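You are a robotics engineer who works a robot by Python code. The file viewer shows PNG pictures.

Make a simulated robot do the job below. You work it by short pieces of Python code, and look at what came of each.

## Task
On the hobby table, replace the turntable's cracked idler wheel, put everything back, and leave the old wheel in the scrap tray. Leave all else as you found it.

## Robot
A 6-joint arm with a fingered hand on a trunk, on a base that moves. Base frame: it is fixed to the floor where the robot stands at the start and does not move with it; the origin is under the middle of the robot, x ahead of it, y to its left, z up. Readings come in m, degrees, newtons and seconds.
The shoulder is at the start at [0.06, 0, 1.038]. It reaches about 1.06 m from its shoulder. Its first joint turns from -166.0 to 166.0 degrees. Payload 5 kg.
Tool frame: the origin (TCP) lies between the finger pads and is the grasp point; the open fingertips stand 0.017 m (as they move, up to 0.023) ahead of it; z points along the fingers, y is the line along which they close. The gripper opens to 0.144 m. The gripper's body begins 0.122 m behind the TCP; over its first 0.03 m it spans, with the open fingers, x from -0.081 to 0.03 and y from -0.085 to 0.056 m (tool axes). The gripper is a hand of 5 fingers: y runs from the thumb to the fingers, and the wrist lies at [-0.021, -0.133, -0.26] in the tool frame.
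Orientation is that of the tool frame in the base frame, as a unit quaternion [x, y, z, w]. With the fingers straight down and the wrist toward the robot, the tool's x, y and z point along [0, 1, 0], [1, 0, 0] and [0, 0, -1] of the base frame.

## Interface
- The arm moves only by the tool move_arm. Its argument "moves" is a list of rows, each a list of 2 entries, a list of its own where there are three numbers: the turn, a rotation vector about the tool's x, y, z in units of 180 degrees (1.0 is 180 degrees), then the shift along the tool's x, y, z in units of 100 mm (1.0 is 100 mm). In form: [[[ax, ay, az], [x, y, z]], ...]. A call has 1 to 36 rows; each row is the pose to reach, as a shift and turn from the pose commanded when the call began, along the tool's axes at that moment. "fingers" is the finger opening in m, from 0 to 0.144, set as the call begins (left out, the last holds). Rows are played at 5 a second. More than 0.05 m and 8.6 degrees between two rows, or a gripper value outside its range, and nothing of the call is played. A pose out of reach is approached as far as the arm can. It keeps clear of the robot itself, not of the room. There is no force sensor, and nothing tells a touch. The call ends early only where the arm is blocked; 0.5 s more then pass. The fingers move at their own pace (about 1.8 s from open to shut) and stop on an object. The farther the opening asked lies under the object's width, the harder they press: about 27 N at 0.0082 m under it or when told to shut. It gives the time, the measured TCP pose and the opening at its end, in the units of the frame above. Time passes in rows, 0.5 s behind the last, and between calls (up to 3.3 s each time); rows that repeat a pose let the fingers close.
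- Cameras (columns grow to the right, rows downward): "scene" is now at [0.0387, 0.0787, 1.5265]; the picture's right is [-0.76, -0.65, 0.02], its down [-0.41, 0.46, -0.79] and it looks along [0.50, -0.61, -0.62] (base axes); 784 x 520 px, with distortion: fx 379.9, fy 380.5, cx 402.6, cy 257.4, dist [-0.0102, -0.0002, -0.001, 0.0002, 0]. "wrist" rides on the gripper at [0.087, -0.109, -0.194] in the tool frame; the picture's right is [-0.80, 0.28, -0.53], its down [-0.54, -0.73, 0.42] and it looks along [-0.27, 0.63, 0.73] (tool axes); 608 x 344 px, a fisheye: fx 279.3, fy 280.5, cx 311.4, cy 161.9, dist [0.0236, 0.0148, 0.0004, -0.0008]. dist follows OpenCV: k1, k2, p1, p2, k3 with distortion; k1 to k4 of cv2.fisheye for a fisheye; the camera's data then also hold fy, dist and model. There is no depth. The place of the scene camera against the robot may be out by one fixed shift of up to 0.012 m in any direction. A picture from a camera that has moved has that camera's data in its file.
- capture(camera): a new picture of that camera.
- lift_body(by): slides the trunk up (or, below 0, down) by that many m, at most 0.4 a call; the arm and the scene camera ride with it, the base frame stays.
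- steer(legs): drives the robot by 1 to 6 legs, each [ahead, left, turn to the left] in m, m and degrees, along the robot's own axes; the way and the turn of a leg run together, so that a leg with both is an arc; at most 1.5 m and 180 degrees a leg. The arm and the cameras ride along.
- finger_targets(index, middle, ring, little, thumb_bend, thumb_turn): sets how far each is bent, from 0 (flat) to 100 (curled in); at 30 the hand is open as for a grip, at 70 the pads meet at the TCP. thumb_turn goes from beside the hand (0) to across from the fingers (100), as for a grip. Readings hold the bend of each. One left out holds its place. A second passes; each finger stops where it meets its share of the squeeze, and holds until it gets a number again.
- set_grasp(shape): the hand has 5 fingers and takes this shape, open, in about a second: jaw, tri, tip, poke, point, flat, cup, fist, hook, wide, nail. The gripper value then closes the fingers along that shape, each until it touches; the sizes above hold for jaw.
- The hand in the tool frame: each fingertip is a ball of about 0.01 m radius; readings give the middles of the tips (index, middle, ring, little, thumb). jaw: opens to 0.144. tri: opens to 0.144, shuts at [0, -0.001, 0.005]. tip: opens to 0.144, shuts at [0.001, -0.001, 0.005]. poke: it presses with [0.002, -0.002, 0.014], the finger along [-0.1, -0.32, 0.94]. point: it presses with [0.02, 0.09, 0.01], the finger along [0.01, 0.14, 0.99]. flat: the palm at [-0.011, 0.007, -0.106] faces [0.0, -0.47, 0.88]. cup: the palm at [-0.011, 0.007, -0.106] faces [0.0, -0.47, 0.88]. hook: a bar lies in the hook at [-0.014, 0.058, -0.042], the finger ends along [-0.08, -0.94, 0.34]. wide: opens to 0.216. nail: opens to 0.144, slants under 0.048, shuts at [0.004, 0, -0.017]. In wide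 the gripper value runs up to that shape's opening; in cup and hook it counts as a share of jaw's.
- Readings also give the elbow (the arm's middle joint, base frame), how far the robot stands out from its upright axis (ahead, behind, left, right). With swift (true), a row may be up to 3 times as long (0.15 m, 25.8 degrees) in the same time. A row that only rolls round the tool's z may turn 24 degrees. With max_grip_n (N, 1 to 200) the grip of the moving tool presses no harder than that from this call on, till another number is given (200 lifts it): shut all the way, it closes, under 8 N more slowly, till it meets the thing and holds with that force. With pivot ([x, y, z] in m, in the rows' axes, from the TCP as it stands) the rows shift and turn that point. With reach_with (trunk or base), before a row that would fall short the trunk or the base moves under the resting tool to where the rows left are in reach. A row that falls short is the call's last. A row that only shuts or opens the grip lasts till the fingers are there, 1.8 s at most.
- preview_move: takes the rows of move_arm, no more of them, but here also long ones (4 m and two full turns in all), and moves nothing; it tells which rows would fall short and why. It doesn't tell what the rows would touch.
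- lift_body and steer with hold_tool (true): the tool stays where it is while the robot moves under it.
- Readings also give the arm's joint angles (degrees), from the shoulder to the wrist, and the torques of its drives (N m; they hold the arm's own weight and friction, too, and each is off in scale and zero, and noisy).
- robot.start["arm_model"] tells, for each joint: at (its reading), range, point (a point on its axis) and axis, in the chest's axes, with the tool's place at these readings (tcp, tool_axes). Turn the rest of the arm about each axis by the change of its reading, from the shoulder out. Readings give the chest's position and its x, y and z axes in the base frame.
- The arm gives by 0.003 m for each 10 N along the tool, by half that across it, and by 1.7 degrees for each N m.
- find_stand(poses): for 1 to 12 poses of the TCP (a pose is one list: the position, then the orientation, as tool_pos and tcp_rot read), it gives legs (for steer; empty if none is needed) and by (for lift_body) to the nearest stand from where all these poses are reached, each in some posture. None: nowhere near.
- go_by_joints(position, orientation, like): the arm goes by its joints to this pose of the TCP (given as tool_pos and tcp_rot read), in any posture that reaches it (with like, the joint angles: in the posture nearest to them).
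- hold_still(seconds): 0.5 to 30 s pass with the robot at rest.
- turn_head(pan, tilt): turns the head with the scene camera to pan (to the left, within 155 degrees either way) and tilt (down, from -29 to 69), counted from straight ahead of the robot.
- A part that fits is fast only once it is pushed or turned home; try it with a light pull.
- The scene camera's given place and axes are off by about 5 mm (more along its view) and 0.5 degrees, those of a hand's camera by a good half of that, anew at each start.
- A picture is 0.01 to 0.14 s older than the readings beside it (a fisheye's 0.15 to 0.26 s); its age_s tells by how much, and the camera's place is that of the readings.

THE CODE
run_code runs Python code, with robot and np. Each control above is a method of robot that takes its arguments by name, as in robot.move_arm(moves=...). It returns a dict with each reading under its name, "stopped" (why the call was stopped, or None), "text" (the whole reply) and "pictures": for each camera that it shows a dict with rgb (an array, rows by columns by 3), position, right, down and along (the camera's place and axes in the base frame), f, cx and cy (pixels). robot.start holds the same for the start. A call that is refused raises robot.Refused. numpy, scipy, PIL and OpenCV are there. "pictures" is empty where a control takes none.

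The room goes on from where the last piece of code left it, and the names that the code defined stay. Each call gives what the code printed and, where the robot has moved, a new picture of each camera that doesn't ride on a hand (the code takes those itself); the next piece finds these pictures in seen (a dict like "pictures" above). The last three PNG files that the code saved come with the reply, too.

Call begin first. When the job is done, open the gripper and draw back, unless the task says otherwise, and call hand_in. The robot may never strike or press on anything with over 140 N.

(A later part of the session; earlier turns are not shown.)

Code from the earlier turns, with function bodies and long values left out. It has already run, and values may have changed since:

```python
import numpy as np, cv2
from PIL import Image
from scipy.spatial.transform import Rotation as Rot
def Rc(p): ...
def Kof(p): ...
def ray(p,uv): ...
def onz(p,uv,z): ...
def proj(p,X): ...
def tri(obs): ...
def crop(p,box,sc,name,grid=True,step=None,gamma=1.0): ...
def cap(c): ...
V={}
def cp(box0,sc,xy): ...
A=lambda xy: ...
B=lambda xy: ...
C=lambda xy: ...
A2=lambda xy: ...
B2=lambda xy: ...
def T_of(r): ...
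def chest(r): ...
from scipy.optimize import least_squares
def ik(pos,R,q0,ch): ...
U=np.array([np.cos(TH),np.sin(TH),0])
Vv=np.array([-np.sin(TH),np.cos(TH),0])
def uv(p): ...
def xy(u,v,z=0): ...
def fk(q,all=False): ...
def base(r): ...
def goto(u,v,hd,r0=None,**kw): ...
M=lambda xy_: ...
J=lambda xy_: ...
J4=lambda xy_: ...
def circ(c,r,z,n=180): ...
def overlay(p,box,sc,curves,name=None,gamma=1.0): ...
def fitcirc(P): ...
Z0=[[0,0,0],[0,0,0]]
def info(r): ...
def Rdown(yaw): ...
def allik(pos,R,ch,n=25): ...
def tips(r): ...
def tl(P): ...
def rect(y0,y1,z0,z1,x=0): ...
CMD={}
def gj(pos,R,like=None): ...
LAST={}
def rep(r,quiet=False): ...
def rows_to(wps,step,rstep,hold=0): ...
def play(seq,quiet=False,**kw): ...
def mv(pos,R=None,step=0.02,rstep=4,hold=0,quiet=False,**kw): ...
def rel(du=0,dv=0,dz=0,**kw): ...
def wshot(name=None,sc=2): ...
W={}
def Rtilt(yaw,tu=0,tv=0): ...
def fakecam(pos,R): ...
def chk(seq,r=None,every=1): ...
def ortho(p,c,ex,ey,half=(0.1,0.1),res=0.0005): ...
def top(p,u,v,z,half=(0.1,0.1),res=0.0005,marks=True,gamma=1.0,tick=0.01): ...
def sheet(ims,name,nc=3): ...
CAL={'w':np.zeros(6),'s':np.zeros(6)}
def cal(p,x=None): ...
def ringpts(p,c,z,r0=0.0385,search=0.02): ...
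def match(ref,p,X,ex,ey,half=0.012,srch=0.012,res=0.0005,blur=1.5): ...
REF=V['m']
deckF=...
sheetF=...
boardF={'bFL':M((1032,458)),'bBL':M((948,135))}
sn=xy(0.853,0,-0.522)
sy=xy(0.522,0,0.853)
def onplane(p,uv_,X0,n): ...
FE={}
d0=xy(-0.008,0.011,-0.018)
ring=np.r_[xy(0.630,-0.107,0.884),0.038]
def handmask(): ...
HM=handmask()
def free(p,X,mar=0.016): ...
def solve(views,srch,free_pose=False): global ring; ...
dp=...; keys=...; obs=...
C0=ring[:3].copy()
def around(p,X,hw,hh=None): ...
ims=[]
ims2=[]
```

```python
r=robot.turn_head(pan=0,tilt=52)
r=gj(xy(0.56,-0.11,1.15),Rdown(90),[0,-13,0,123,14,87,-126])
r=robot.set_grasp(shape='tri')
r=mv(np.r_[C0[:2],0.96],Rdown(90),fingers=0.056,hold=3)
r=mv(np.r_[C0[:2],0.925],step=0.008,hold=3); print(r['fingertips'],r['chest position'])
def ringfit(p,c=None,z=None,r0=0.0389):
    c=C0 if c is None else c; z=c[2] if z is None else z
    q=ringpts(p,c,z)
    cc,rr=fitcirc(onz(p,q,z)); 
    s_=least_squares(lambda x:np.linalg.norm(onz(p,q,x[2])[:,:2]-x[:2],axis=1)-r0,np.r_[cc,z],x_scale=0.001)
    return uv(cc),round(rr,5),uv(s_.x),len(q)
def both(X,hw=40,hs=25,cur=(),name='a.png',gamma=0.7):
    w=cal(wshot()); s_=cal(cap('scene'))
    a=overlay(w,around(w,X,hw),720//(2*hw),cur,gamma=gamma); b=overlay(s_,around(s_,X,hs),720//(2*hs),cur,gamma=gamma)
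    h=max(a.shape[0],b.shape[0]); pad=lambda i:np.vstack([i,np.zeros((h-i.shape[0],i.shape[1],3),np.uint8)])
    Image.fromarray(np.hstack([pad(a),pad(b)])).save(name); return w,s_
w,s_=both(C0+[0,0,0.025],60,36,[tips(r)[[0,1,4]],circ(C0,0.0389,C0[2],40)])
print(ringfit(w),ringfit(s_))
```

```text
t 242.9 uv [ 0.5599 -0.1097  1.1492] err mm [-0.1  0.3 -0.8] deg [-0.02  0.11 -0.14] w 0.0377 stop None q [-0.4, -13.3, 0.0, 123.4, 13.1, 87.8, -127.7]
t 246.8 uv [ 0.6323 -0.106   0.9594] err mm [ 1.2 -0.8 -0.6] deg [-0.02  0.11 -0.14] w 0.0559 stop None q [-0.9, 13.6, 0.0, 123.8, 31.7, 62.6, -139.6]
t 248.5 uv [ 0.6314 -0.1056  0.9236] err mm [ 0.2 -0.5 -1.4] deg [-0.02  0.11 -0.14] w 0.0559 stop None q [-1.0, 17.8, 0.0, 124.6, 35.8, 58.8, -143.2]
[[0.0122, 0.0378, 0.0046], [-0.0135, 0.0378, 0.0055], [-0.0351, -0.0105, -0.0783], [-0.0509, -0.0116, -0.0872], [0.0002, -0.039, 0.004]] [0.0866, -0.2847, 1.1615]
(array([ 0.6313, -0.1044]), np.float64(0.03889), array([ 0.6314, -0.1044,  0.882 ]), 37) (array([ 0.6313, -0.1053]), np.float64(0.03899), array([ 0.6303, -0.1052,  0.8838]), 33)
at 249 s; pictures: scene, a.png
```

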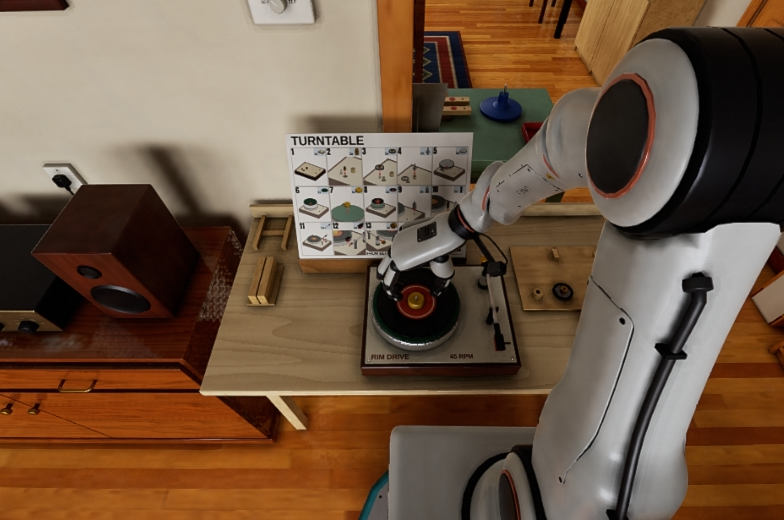

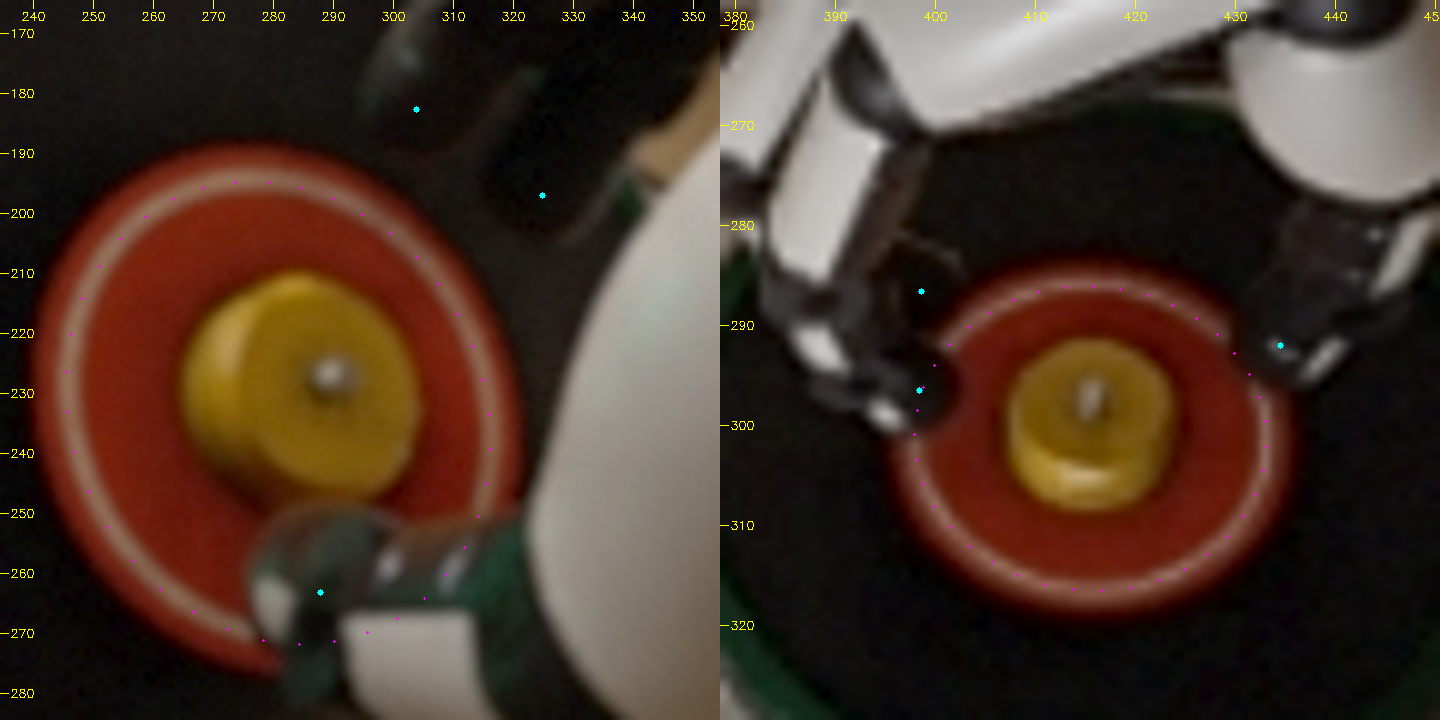

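```python
L=[];Lr=[]
for i in range(10):
    pos,R=T_of(W[i]['r']); L.append(R.inv().apply(W[i]['position']-pos)); Lr.append(R.as_matrix().T@Rc(W[i]))
L=np.array(L); print(L*1000); 
Rm=Rot.from_matrix(np.array(Lr)).mean(); print(np.degrees([(Rm.inv()*Rot.from_matrix(x)).as_rotvec() for x in Lr]))
w1=cap('wrist'); r=robot.hold_still(seconds=1); w2=cap('wrist'); print(w1['position'],w2['position'],r['tool_pos'],LAST['r']['tool_pos'],r['tcp_rot'],r['joint torques'],LAST['r']['joint torques'])
```

```text
[[  87.0606 -110.6596 -193.7027]
 [  87.2226 -109.5019 -197.1   ]
 [  87.4838 -111.1386 -194.6647]
 [  87.9428 -108.2468 -195.241 ]
 [  90.5015 -109.3453 -194.7475]
 [  87.6456 -107.6064 -196.1657]
 [  87.8676 -109.5209 -193.1589]
 [  86.8798 -107.6617 -193.5537]
 [  86.1407 -108.1528 -193.9633]
 [  87.6254 -108.9229 -193.1945]]
[[-0.0047 -0.0934 -0.0088]
 [-0.0133 -0.0495  0.0551]
 [ 0.0268  0.0858  0.0135]
 [-0.0986 -0.0866  0.0755]
 [-0.1157  0.1507 -0.1018]
 [ 0.0379 -0.016   0.0211]
 [ 0.0236 -0.0211 -0.0934]
 [-0.0527  0.0758 -0.0224]
 [ 0.1003 -0.0172  0.1128]
 [ 0.0962 -0.0284 -0.0517]]
[ 0.4587 -0.3634  1.1188] [ 0.4586 -0.3633  1.1189] [0.5729, -0.2856, 0.9237] [0.5729, -0.2856, 0.9236] [0.149, 0.989, 0.0, -0.001] [-0.39, -21.94, -1.58, -9.56, 1.23, 1.95, -0.17] [-0.32, -21.78, -1.98, -9.6, 1.28, 1.99, -0.2]
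at 250 s; pictures: scene
```

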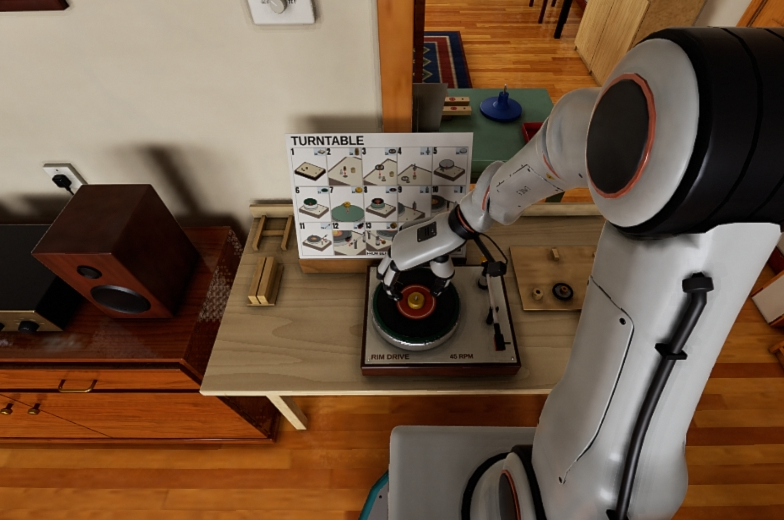

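```python
CP=np.array([0.0873,-0.1090,-0.1943]); CR=Rm.as_matrix()
def toolcam(w):
    R=Rot.from_matrix(Rc(w)@CR.T); return w['position']-R.apply(CP),R
def wshot(name=None,sc=2):
    w=cap('wrist'); w['r']=LAST['r']; w['cmd']=(CMD['p'].copy(),CMD['R']); w['tool']=toolcam(w)
    if name: crop(w,(0,0,608,344),sc,name)
    return w
def terr(w):
    p,R=w['tool']; return 'tool',uv(p),'err',np.round(uv(p-w['cmd'][0])*1000,2),np.round(np.degrees(uv((R*w['cmd'][1].inv()).as_rotvec())),2)
def tipsw(w): return w['tool'][0]+w['tool'][1].apply(np.array(w['r']['fingertips']))
print(*terr(wshot()))
for z in (0.91,0.903,0.9005):
    r=mv(np.r_[C0[:2],z],step=0.004,hold=3,quiet=True); w=cal(wshot()); print(*terr(w),ringfit(w),np.array(r['fingertips'])[[0,1,4]].ravel(),r['joint torques'])
w,s_=both(C0+[0,0,0.01],60,36,[tipsw(w)[[0,1,4]],circ(C0,0.0389,C0[2],40)])
```

```text
tool [ 0.6317 -0.1044  0.9244] err [ 0.54  0.72 -0.63] [ 0.03  0.19 -0.12]
tool [ 0.6305 -0.1062  0.9103] err [-0.6  -1.05  0.26] [-0.09  0.05 -0.08] (array([ 0.6302, -0.1061]), np.float64(0.03884), array([ 0.6304, -0.1059,  0.8817]), 27) [ 0.0122  0.0378  0.0046 -0.0135  0.0378  0.0055  0.0002 -0.039   0.004 ] [-0.37, -22.78, -1.53, -9.36, 1.2, 1.99, -0.19]
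tool [ 0.6305 -0.106   0.9035] err [-0.62 -0.84  0.46] [ 0.14  0.01 -0.14] (array([ 0.6308, -0.105 ]), np.float64(0.03897), array([ 0.6306, -0.1052,  0.8824]), 19) [ 0.0122  0.0378  0.0046 -0.0135  0.0378  0.0055  0.0002 -0.039   0.004 ] [-0.23, -22.46, -2.03, -8.6, 1.13, 1.94, -0.18]
tool [ 0.6303 -0.1059  0.9003] err [-0.83 -0.72 -0.22] [-0.02  0.18 -0.12] (array([ 0.6307, -0.1056]), np.float64(0.03889), array([ 0.6307, -0.1056,  0.882 ]), 16) [ 0.0122  0.0378  0.0046 -0.0135  0.0378  0.0055  0.0002 -0.039   0.004 ] [-0.61, -23.0, -2.08, -8.78, 1.19, 1.99, -0.17]
at 253 s; pictures: scene, a.png
```

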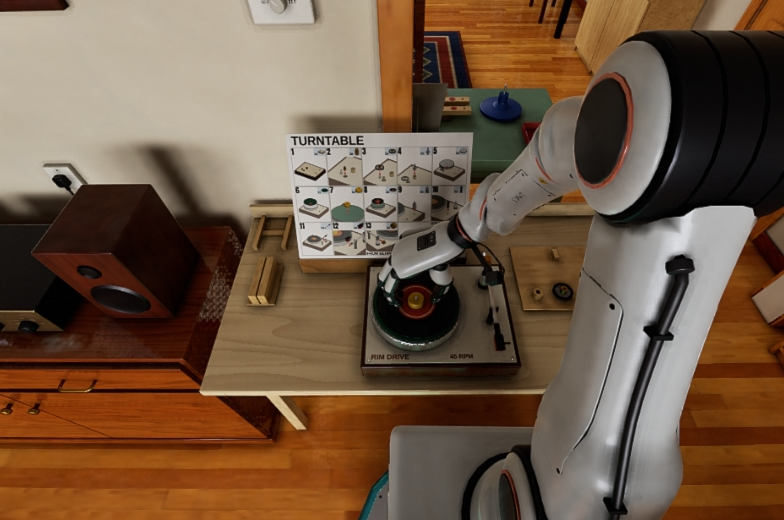

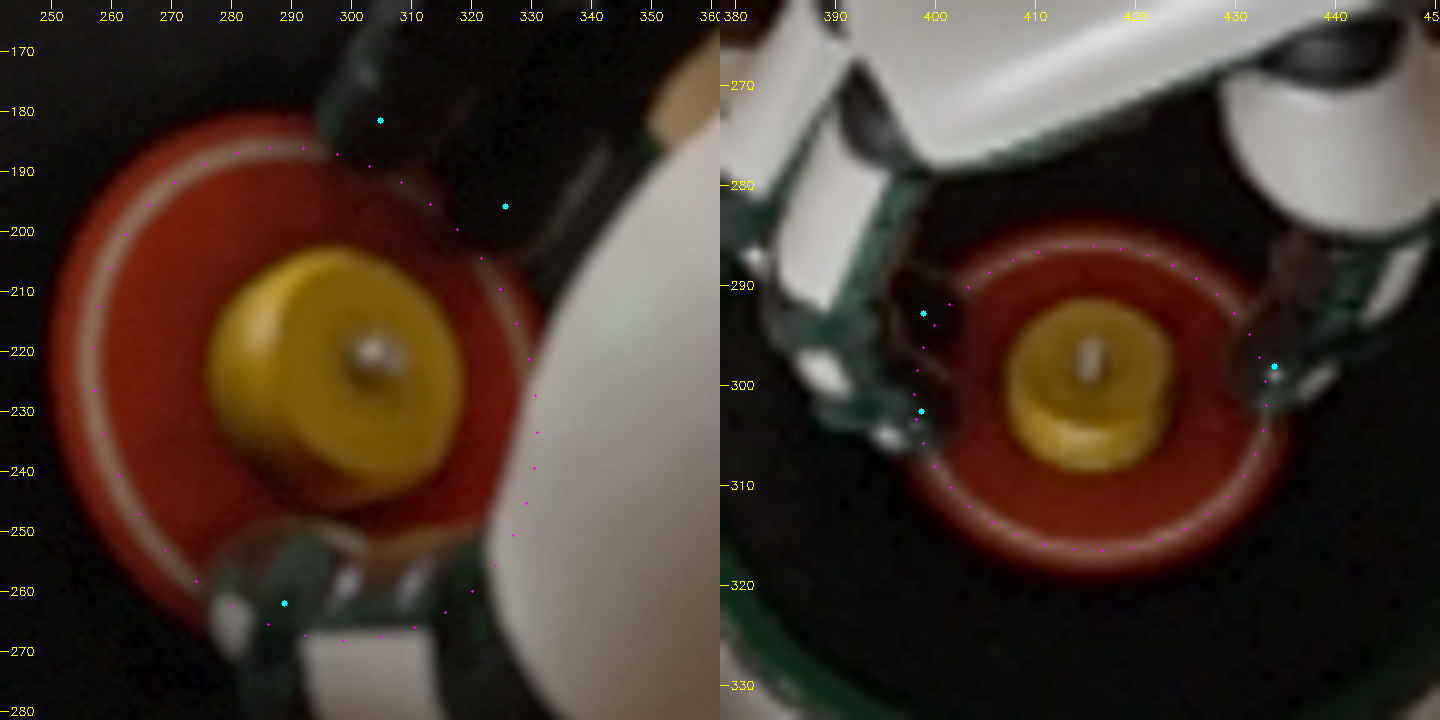

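```python
f0=np.array(r['fingertips'])
def patchshift(a,b,box):
    x0,y0,x1,y1=box
    A_=a['rgb'][y0:y1,x0:x1].astype(np.float32).mean(2); B_=b['rgb'][y0:y1,x0:x1].astype(np.float32).mean(2)
    M_=np.eye(2,3,dtype=np.float32)
    try: cc,M_=cv2.findTransformECC(A_,B_,M_,cv2.MOTION_TRANSLATION,(3,50,1e-5),None,3)
    except cv2.error: return None
    return M_[:,2].round(2)
w0=w
for z in np.arange(0.900,0.8949,-0.0005):
    r=mv(np.r_[C0[:2],z],step=0.004,hold=1,quiet=True); w=cal(wshot()); f=np.array(r['fingertips'])
    print(round(z,4),ringfit(w)[2],(f-f0)[[0,1,4]].ravel()*1000,r['joint torques'][1],r['joint torques'][3],patchshift(w0,w,(285,258,320,280)),patchshift(w0,w,(250,195,320,245)))
    if np.abs(f-f0)[[0,1,4]].max()>1e-4: break
```

```text
0.9 [ 0.6324 -0.1053  0.8815] [0. 0. 0. 0. 0. 0. 0. 0. 0.] -22.23 -9.26 [-0.01 -0.  ] [-0.03 -0.08]
0.8995 [ 0.6315 -0.1048  0.8823] [0. 0. 0. 0. 0. 0. 0. 0. 0.] -22.8 -8.95 [-0.01  0.09] [-0.36 -0.81]
0.899 [ 0.6309 -0.1054  0.882 ] [0. 0. 0. 0. 0. 0. 0. 0. 0.] -22.4 -8.28 [0.03 0.08] [-0.29 -0.86]
0.8985 [ 0.6309 -0.1047  0.8826] [0. 0. 0. 0. 0. 0. 0. 0. 0.] -22.59 -8.27 [-0.02  0.07] [ 0.44 -1.42]
0.898 [ 0.631  -0.1049  0.8829] [-0.3 -0.9  1.6  0.   0.   0.  -0.9  0.2  0.8] -21.69 -8.19 [-0.35  0.55] [ 0.7  -1.36]
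at 256 s; pictures: scene
```

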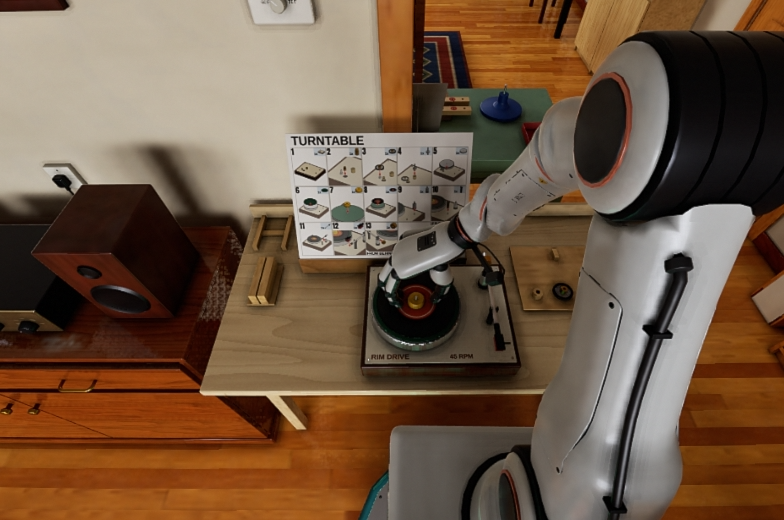

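```python
r=mv(np.r_[C0[:2],0.9005],hold=1,quiet=True)
r=mv(np.r_[C0[:2],0.8992],hold=1,quiet=True)
wA0=cal(wshot())
r=mv(CMD['p'],hold=8,fingers=0.0,max_grip_n=6); print(r['fingertips'],r['bend'])
r=mv(CMD['p'],hold=5); print(r['fingertips'],r['bend'])
wA1,s_=both(C0+[0,0,0.01],60,36,[tipsw(wshot())[[0,1,4]]])
print(patchshift(wA0,wA1,(250,195,272,245)),ringfit(wA1))
```

```text
t 260.0 uv [ 0.6308 -0.1064  0.8995] err mm [-0.3 -1.3  0.3] deg [-0.02  0.11 -0.14] w 0.0259 stop None q [-0.9, 21.0, 0.0, 124.8, 38.9, 56.3, -146.0]
[[0.0134, 0.0215, 0.005], [-0.0126, 0.0219, 0.0058], [-0.0358, -0.0092, -0.0889], [-0.0523, -0.01, -0.0973], [-0.0007, -0.0262, 0.0039]] [63.0, 63.0, 100.0, 100.0, 62.0, 100.0]
t 261.3 uv [ 0.6308 -0.1064  0.8995] err mm [-0.3 -1.3  0.3] deg [-0.02  0.11 -0.14] w 0.0259 stop None q [-0.9, 21.0, 0.0, 124.8, 38.9, 56.3, -145.9]
[[0.0134, 0.0215, 0.005], [-0.0126, 0.0219, 0.0058], [-0.0347, -0.0076, -0.089], [-0.0521, -0.0096, -0.0968], [-0.0007, -0.0262, 0.0039]] [63.0, 63.0, 100.0, 100.0, 62.0, 100.0]
[-0.11  0.82] (array([ 0.6315, -0.1045]), np.float64(0.03887), array([ 0.6316, -0.1045,  0.8819]), 12)
at 261 s; pictures: scene, a.png
```

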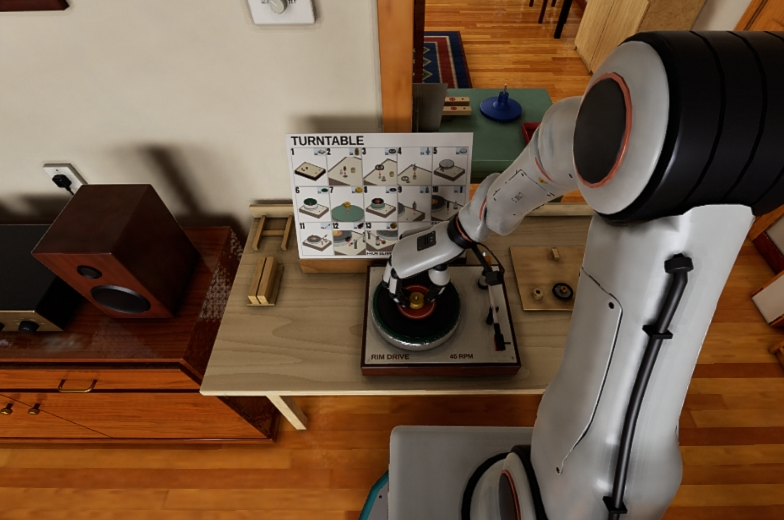

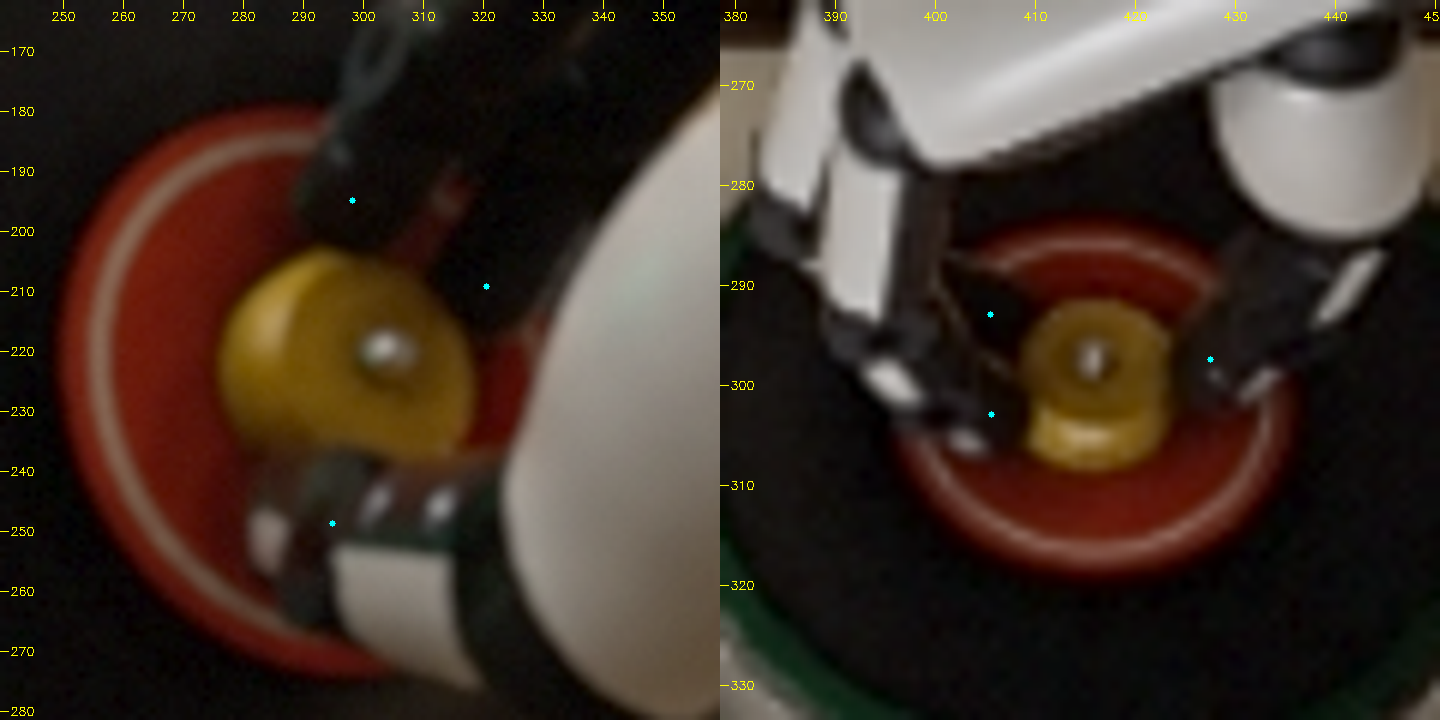

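```python
ims=[overlay(wA1,(250,170,350,270),5,[],gamma=0.7)]
for dz in (0.003,0.008,0.015,0.023,0.035):
    r=mv(np.r_[C0[:2],0.8992+dz],step=0.0015,hold=1,quiet=True); w=cal(wshot())
    print(dz,r['width'],np.array(r['fingertips'])[[0,1,4]].ravel(),ringfit(w),r['joint torques'][1])
    ims.append(overlay(w,(250,170,350,270),5,[],gamma=0.7))
sheet(ims,'a.png'); wA2=w
```

```text
0.003 0.0251 [ 0.012   0.0208  0.0051 -0.0136  0.0212  0.0046  0.0009 -0.025   0.0046] (array([ 0.6316, -0.1049]), np.float64(0.03917), array([ 0.631 , -0.1057,  0.8835]), 15) -22.11
0.008 0.0246 [ 0.0124  0.0195  0.0048 -0.0117  0.0214  0.0054 -0.0002 -0.0211  0.003 ] (array([ 0.6315, -0.1047]), np.float64(0.0388), array([ 0.6317, -0.1044,  0.8815]), 18) -21.95
0.015 0.0001 [ 0.0118  0.006   0.0064 -0.0108  0.0063  0.0063  0.     -0.0099  0.004 ] (array([ 0.6313, -0.1043]), np.float64(0.03885), array([ 0.6314, -0.1041,  0.8817]), 30) -21.64
0.023 0.0001 [ 0.0124  0.0055  0.005  -0.0119  0.0047  0.0051 -0.0002 -0.009   0.0034] (array([ 0.6316, -0.1059]), np.float64(0.03895), array([ 0.6315, -0.1061,  0.8824]), 32) -22.11
0.035 0.0001 [ 0.0124  0.0055  0.005  -0.0119  0.0047  0.0051 -0.0002 -0.009   0.0034] (array([ 0.6308, -0.1057]), np.float64(0.03891), array([ 0.6308, -0.1057,  0.8821]), 34) -21.65
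at 269 s; pictures: scene, a.png
```

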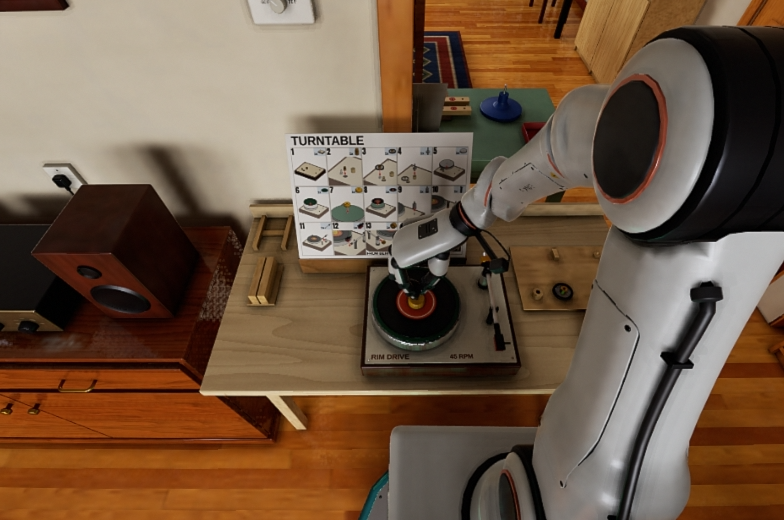

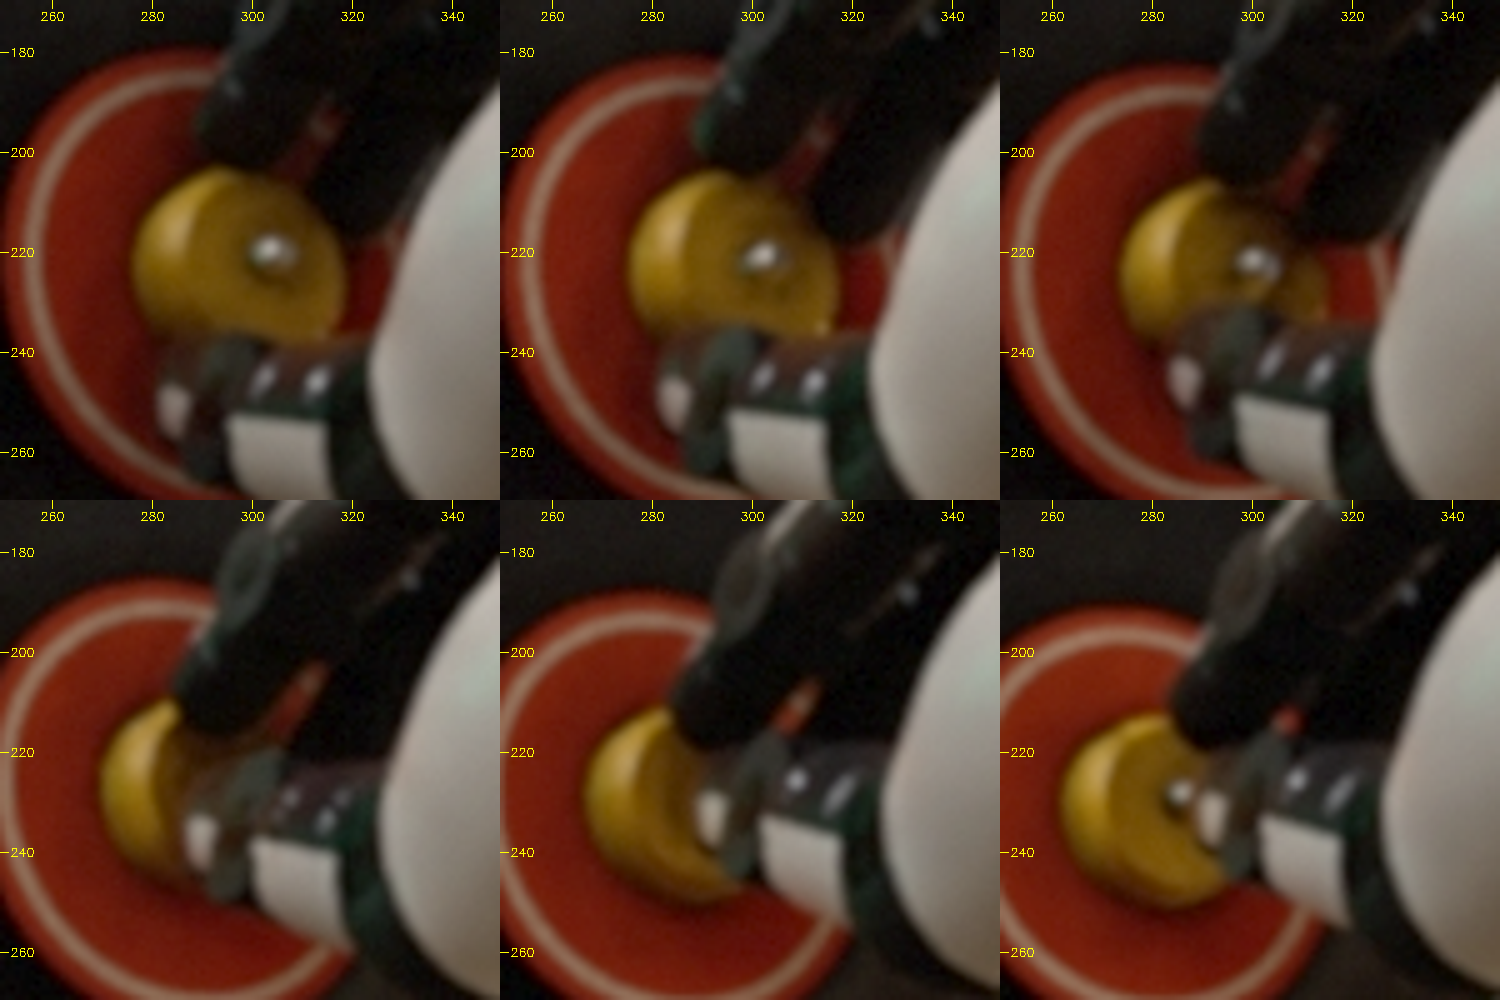

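```python
r=mv(np.r_[C0[:2],0.95],step=0.008)
r=robot.set_grasp(shape='tip')
r=mv(CMD['p'],hold=5,fingers=0.046); print(r['fingertips'])
def ft(r): return np.round(np.array(r['fingertips'])[[0,1,4]]*1000,1).tolist()
ims=[]
for z in (0.903,0.901,0.899,0.8975,0.896):
    r=mv(np.r_[C0[:2],z],step=0.004,hold=2,quiet=True); w0=cal(wshot()); t0=r['joint torques'][1]; f0=ft(r)
    r=mv(CMD['p'],hold=6,fingers=0.0,max_grip_n=8,quiet=True); w=cal(wshot())
    print(z,r['width'],f0[0],f0[2],'->',ft(r)[0],ft(r)[2],t0,r['joint torques'][1],patchshift(w0,w,(250,195,272,245)))
    ims.append(overlay(w,(250,170,350,270),5,[],gamma=0.7))
    r=mv(CMD['p'],hold=4,fingers=0.046,quiet=True)
r=mv(np.r_[C0[:2],0.903],step=0.004,hold=1)
sheet(ims,'a.png')
```

```text
t 269.6 uv [ 0.6314 -0.106   0.9507] err mm [ 0.3 -0.9  0.7] deg [-0.02  0.11 -0.14] w 0.0001 stop None q [-0.8, 14.5, 0.0, 124.3, 32.7, 61.6, -140.5]
t 273.6 uv [ 0.6315 -0.1061  0.9506] err mm [ 0.4 -1.   0.6] deg [-0.02  0.11 -0.14] w 0.0474 stop None q [-0.8, 14.5, 0.0, 124.3, 32.7, 61.6, -140.5]
[[-0.0001, 0.033, 0.0062], [-0.0116, -0.0064, -0.0672], [-0.0346, -0.0103, -0.0779], [-0.0519, -0.0113, -0.0872], [0.0008, -0.0344, 0.0047]]
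0.903 0.0212 [-0.1, 33.0, 6.2] [0.8, -34.4, 4.7] -> [0.6, 20.8, 5.6] [0.0, -23.8, 3.9] -23.12 -22.21 [-0.14  1.26]
0.901 0.025 [0.3, 33.9, 6.4] [0.0, -35.0, 4.3] -> [1.0, 23.1, 6.2] [-0.8, -25.6, 3.8] -23.04 -22.02 [-0.28  0.41]
0.899 0.0303 [-0.2, 32.8, 4.7] [0.7, -34.0, 3.7] -> [0.3, 24.5, 6.4] [0.0, -24.5, 3.6] -22.9 -22.28 [-0.48 -0.42]
0.8975 0.0318 [-0.5, 33.2, 5.8] [0.2, -34.4, 3.9] -> [-0.7, 24.2, 4.7] [0.2, -26.9, 4.3] -21.41 -21.27 [-0.44  0.95]
0.896 0.0366 [0.0, 31.4, 4.7] [-0.3, -32.0, 4.3] -> [0.1, 25.5, 4.3] [-0.5, -24.7, 2.6] -20.07 -20.26 [ 0.42 -0.56]
t 301.3 uv [ 0.6307 -0.1046  0.9034] err mm [-0.4  0.6  0.4] deg [-0.02  0.11 -0.14] w 0.0477 stop None q [-1.1, 20.5, 0.0, 124.9, 38.6, 56.5, -145.6]
at 301 s; pictures: scene, a.png
```

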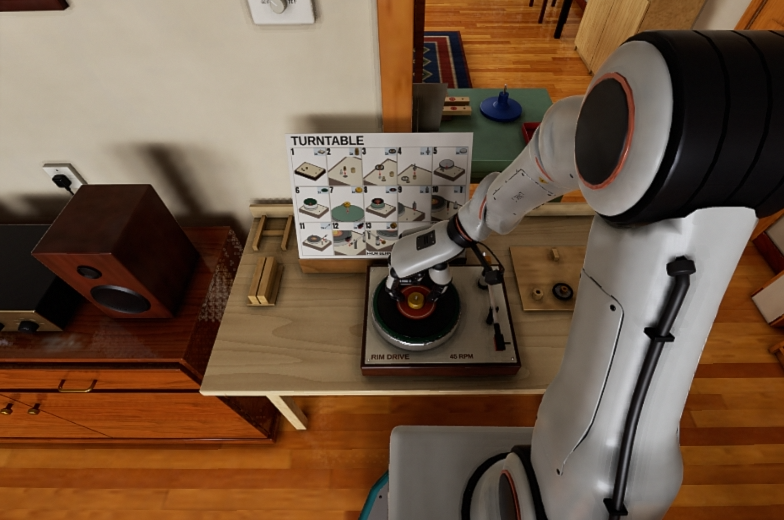

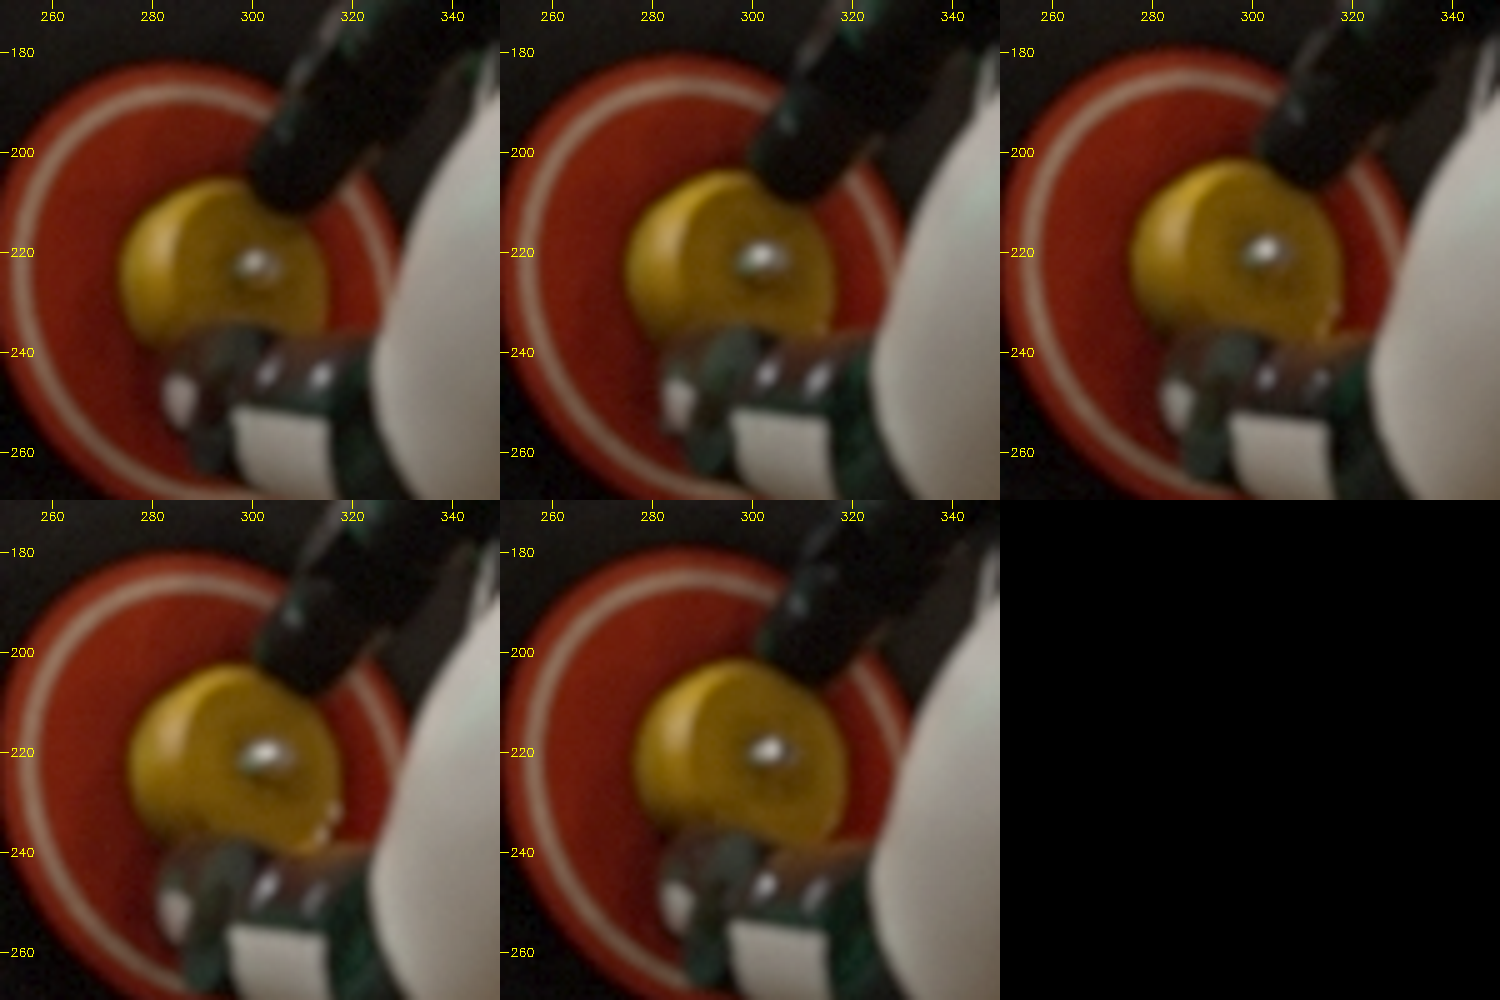

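```python
def jac_force(r,base_t):
    # vertical force estimate from joints 2 and 4 (N, + = hand pulled down)
    p,Rt,pts,axs=fk(r['joint angles'],True); J=np.array([np.cross(axs[i],p-pts[i])[2] for i in (1,3)])
    d=np.array(r['joint torques'])[[1,3]]-base_t
    return round(float(d@J/(J@J)),1)
def tq(n=4):
    L=[robot.hold_still(seconds=0.5)['joint torques'] for _ in range(n)]; return np.mean(L,0)
bt=tq()[[1,3]]; print(bt)
r=mv(np.r_[C0[:2],0.898],step=0.003,hold=2,quiet=True); print(jac_force(r,bt))
r=mv(CMD['p'],hold=6,fingers=0.0,max_grip_n=18,quiet=True); w0=cal(wshot()); print(r['width'],ft(r),jac_force(r,bt))
ims=[overlay(w0,(240,170,340,270),4,[],gamma=0.7)]
for z in (0.899,0.900,0.901,0.902,0.9035,0.905,0.907):
    r=mv(np.r_[C0[:2],z],step=0.001,quiet=True); w=cal(wshot())
    print(z,round(w['tool'][0][2],4),r['width'],ft(r)[0],ft(r)[2],'F',jac_force(r,bt),'label',patchshift(w0,w,(245,195,270,245)),'adap',patchshift(w0,w,(272,208,292,232)),'pin',patchshift(w0,w,(296,212,312,228)))
    ims.append(overlay(w,(240,170,340,270),4,[],gamma=0.7))
sheet(ims,'a.png',4)
```

```text
[-22.4175  -9.0325]
-2.8
0.0327 [[0.3, 25.0, 5.0], [-13.0, -5.4, -73.7], [0.2, -25.1, 3.9]] -3.7
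0.899 0.8992 0.0326 [0.3, 25.0, 5.0] [0.2, -25.1, 3.9] F -0.7 label [-0.01 -0.01] adap [-0.01  0.05] pin [-0.01  0.  ]
0.9 0.8985 0.0326 [0.3, 25.0, 5.0] [0.2, -25.1, 3.9] F -0.0 label [0.08 0.11] adap [ 0.18 -0.2 ] pin [0.52 0.01]
0.901 0.9011 0.0326 [0.3, 25.0, 5.0] [0.2, -25.1, 3.9] F 0.3 label [0.27 0.11] adap [ 0.11 -0.27] pin [-0.03  0.21]
0.902 0.9015 0.0321 [-0.2, 24.6, 5.4] [1.0, -23.7, 3.8] F 0.8 label [0.16 0.23] adap [-0.29 -0.16] pin [0.54 0.33]
0.9035 0.9034 0.0317 [-0.2, 24.6, 5.4] [1.0, -23.7, 3.8] F 0.9 label [-1.22  0.31] adap [-1.72  1.09] pin [-2.02  0.37]
0.905 0.9042 0.0318 [0.6, 23.6, 5.3] [-0.1, -23.3, 2.9] F -0.4 label [-1.22  0.76] adap [-2.06  1.47] pin [-2.15  0.79]
0.907 0.9077 0.0266 [0.9, 19.8, 4.9] [-1.0, -20.7, 3.4] F 0.3 label [-3.55  2.33] adap [-4.73  2.84] pin None
at 310 s; pictures: scene, a.png
```

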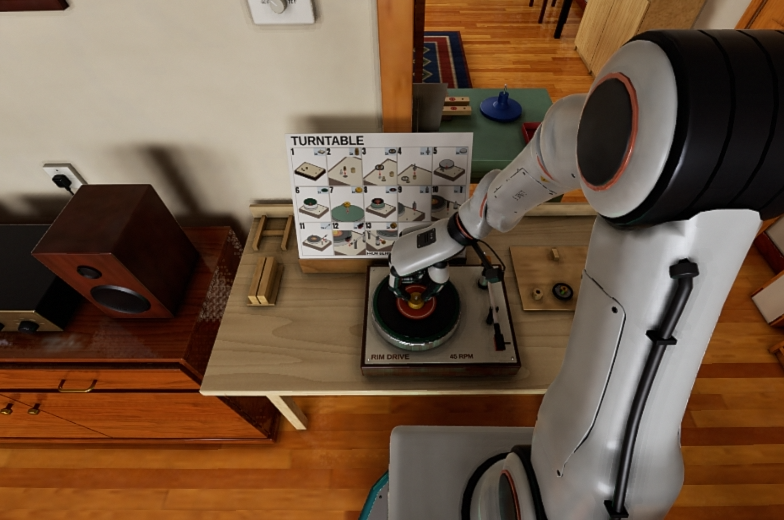

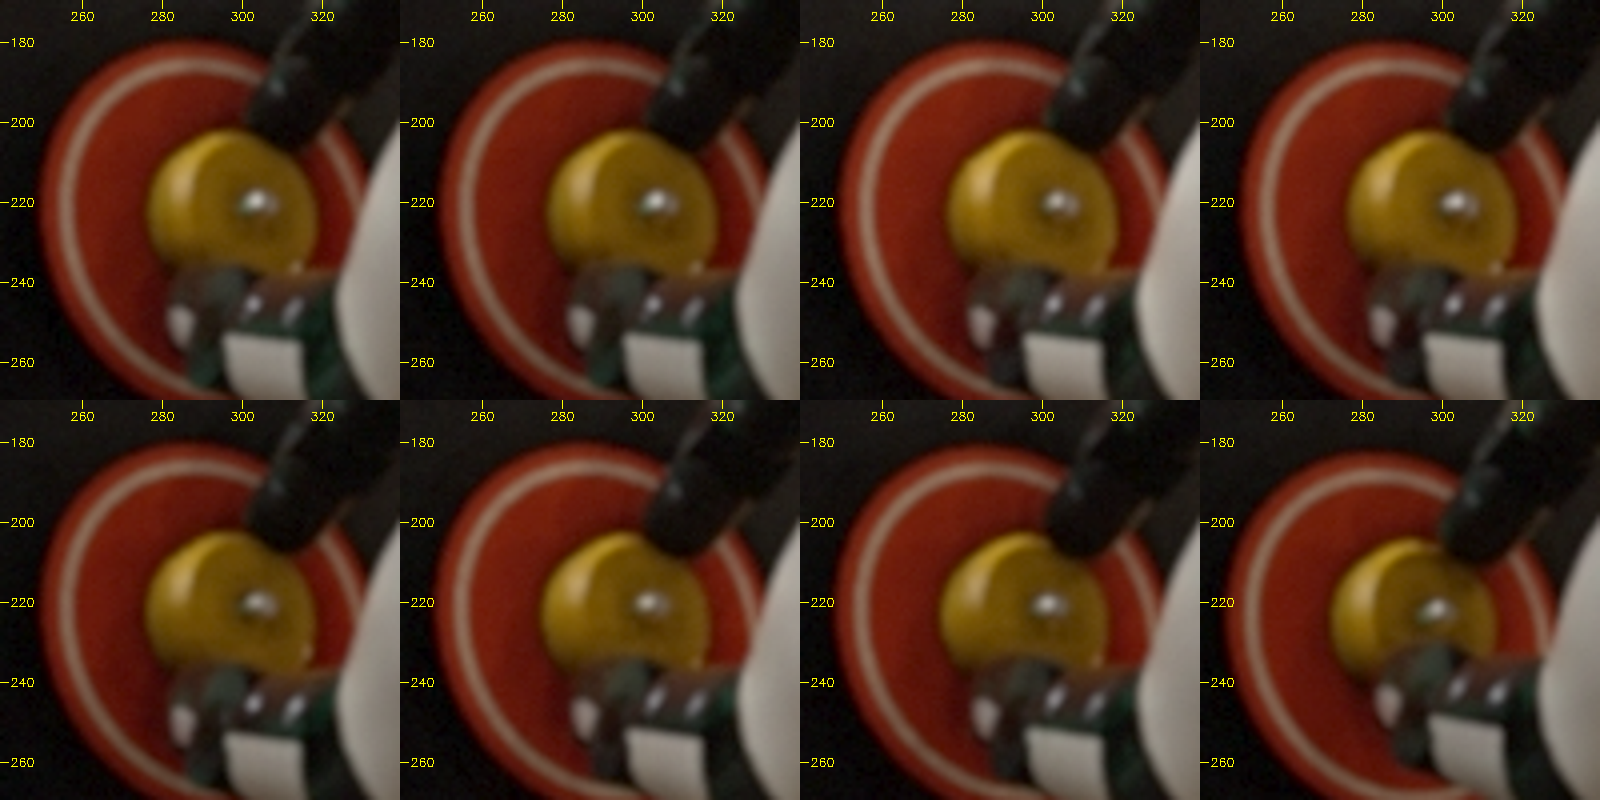

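```python
r=mv(CMD['p'],hold=4,fingers=0.046,quiet=True)
r=mv(np.r_[C0[:2],0.9005],step=0.003,hold=2,quiet=True); wq=cal(wshot('b.png')); print('F',jac_force(r,bt))
def boxat(p,X,h=12): return around(p,X,h)
bR=boxat(wq,FE['RIM']['X']+xy(0,-0.015),22); b45=boxat(wq,FE['45']['X']+xy(0,-0.015),22); bL=(245,195,270,245); bA=(272,208,292,232); bP=(296,212,312,228)
log=[]
def diag(tag,w,w0):
    r=w['r']; log.append(w)
    print(tag,round(w['tool'][0][2],4),r['width'],ft(r)[0],ft(r)[2],'F',jac_force(r,bt),r['joint torques'][5],'deck',patchshift(w0,w,bR),patchshift(w0,w,b45),'label',patchshift(w0,w,bL),'adap',patchshift(w0,w,bA),'pin',patchshift(w0,w,bP))
for z in (0.899,0.898,0.897):
    r=mv(np.r_[C0[:2],z],step=0.003,hold=1,quiet=True); diag(z,cal(wshot()),wq)
r=mv(CMD['p'],hold=6,fingers=0.0,max_grip_n=30,quiet=True); w0=cal(wshot()); diag('closed',w0,wq)
for z in (0.898,0.899,0.900,0.901,0.902,0.903,0.904,0.905):
    r=mv(np.r_[C0[:2],z],step=0.001,quiet=True); diag(z,cal(wshot()),wq)
r=mv(CMD['p'],hold=4,fingers=0.046,quiet=True); diag('open',cal(wshot()),wq)
```

```text
F 1.3
0.899 0.8992 0.0483 [0.4, 33.2, 4.6] [-0.1, -35.0, 3.4] F 0.5 1.99 deck [ 0.28 -0.38] [ 0.22 -0.47] label [ 0.41 -0.45] adap [ 0.27 -0.07] pin [ 0.83 -0.42]
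0.898 0.8977 0.0442 [0.7, 25.6, 3.9] [-0.1, -27.4, 3.2] F -0.3 1.89 deck [ 0.81 -0.81] [ 0.58 -0.69] label [ 1.14 -0.95] adap [ 1.43 -1.38] pin [ 1.3  -0.84]
0.897 0.8977 0.0428 [1.0, 29.8, 5.9] [0.5, -32.7, 3.5] F -3.4 1.57 deck [ 0.29 -0.69] [-0.09 -0.51] label [ 0.61 -0.88] adap [ 0.31 -0.39] pin [ 0.96 -0.8 ]
closed 0.8974 0.0353 [0.9, 24.8, 4.9] [-0.4, -24.9, 3.5] F -3.3 1.47 deck [ 0.63 -0.94] [ 0.37 -0.73] label [ 1.07 -1.13] adap [ 0.88 -1.04] pin [ 1.28 -1.07]
0.898 0.8974 0.0353 [0.9, 24.8, 4.9] [-0.4, -24.9, 3.5] F -3.3 1.51 deck [ 0.63 -0.96] [ 0.34 -0.73] label [ 1.09 -1.17] adap [ 0.9  -1.08] pin [ 1.25 -1.06]
0.899 0.8996 0.0353 [0.9, 24.8, 4.9] [-0.4, -24.9, 3.5] F -1.3 2.01 deck [ 0.51 -0.64] [ 0.38 -0.46] label [ 0.86 -0.64] adap [ 0.8  -0.96] pin [ 1.61 -0.61]
0.9 0.8996 0.0353 [0.9, 24.8, 4.9] [-0.4, -24.9, 3.5] F 0.8 1.9 deck [ 0.19 -1.07] [-0.12 -1.14] label [ 0.15 -1.17] adap [ 0.34 -0.41] pin [ 0.13 -0.83]
0.901 0.9018 0.0352 [0.9, 24.8, 4.9] [-0.4, -24.9, 3.5] F -0.0 1.97 deck [ 0.65 -0.71] [ 0.68 -0.9 ] label [ 0.8  -0.91] adap [ 0.41 -0.92] pin [ 0.86 -0.8 ]
0.902 0.9019 0.0352 [0.9, 24.8, 4.9] [-0.4, -24.9, 3.5] F 0.9 2.01 deck [0.31 0.31] [ 0.66 -0.12] label [ 0.21 -0.03] adap [ 0.07 -0.  ] pin [-0.06  0.04]
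0.903 0.9018 0.0335 [0.9, 24.8, 4.9] [0.3, -25.1, 3.5] F -0.0 2.06 deck [-0.42  0.2 ] [ 0.17 -0.98] label [-1.   -0.41] adap [-0.41  0.1 ] pin [-1.55 -0.48]
0.904 0.9044 0.0318 [0.4, 22.9, 5.3] [-0.3, -22.2, 2.7] F 0.8 1.94 deck [0.23 1.48] [ 1.79 -0.05] label [-0.24  0.56] adap [-1.71  1.18] pin [-0.77  0.84]
0.905 0.9053 0.0302 [1.4, 22.4, 4.5] [-0.2, -21.1, 2.6] F -1.5 1.97 deck [-0.35  2.  ] [1.21 0.26] label [-1.16  1.16] adap [-2.35  1.46] pin [-1.72  1.19]
open 0.905 0.0432 [-0.3, 32.7, 5.9] [-0.3, -34.1, 5.6] F -0.1 2.0 deck [-0.05  1.95] [1.66 0.06] label [-0.77  0.86] adap [-2.02  1.48] pin [-1.08  0.79]
at 324 s; pictures: scene, b.png
```

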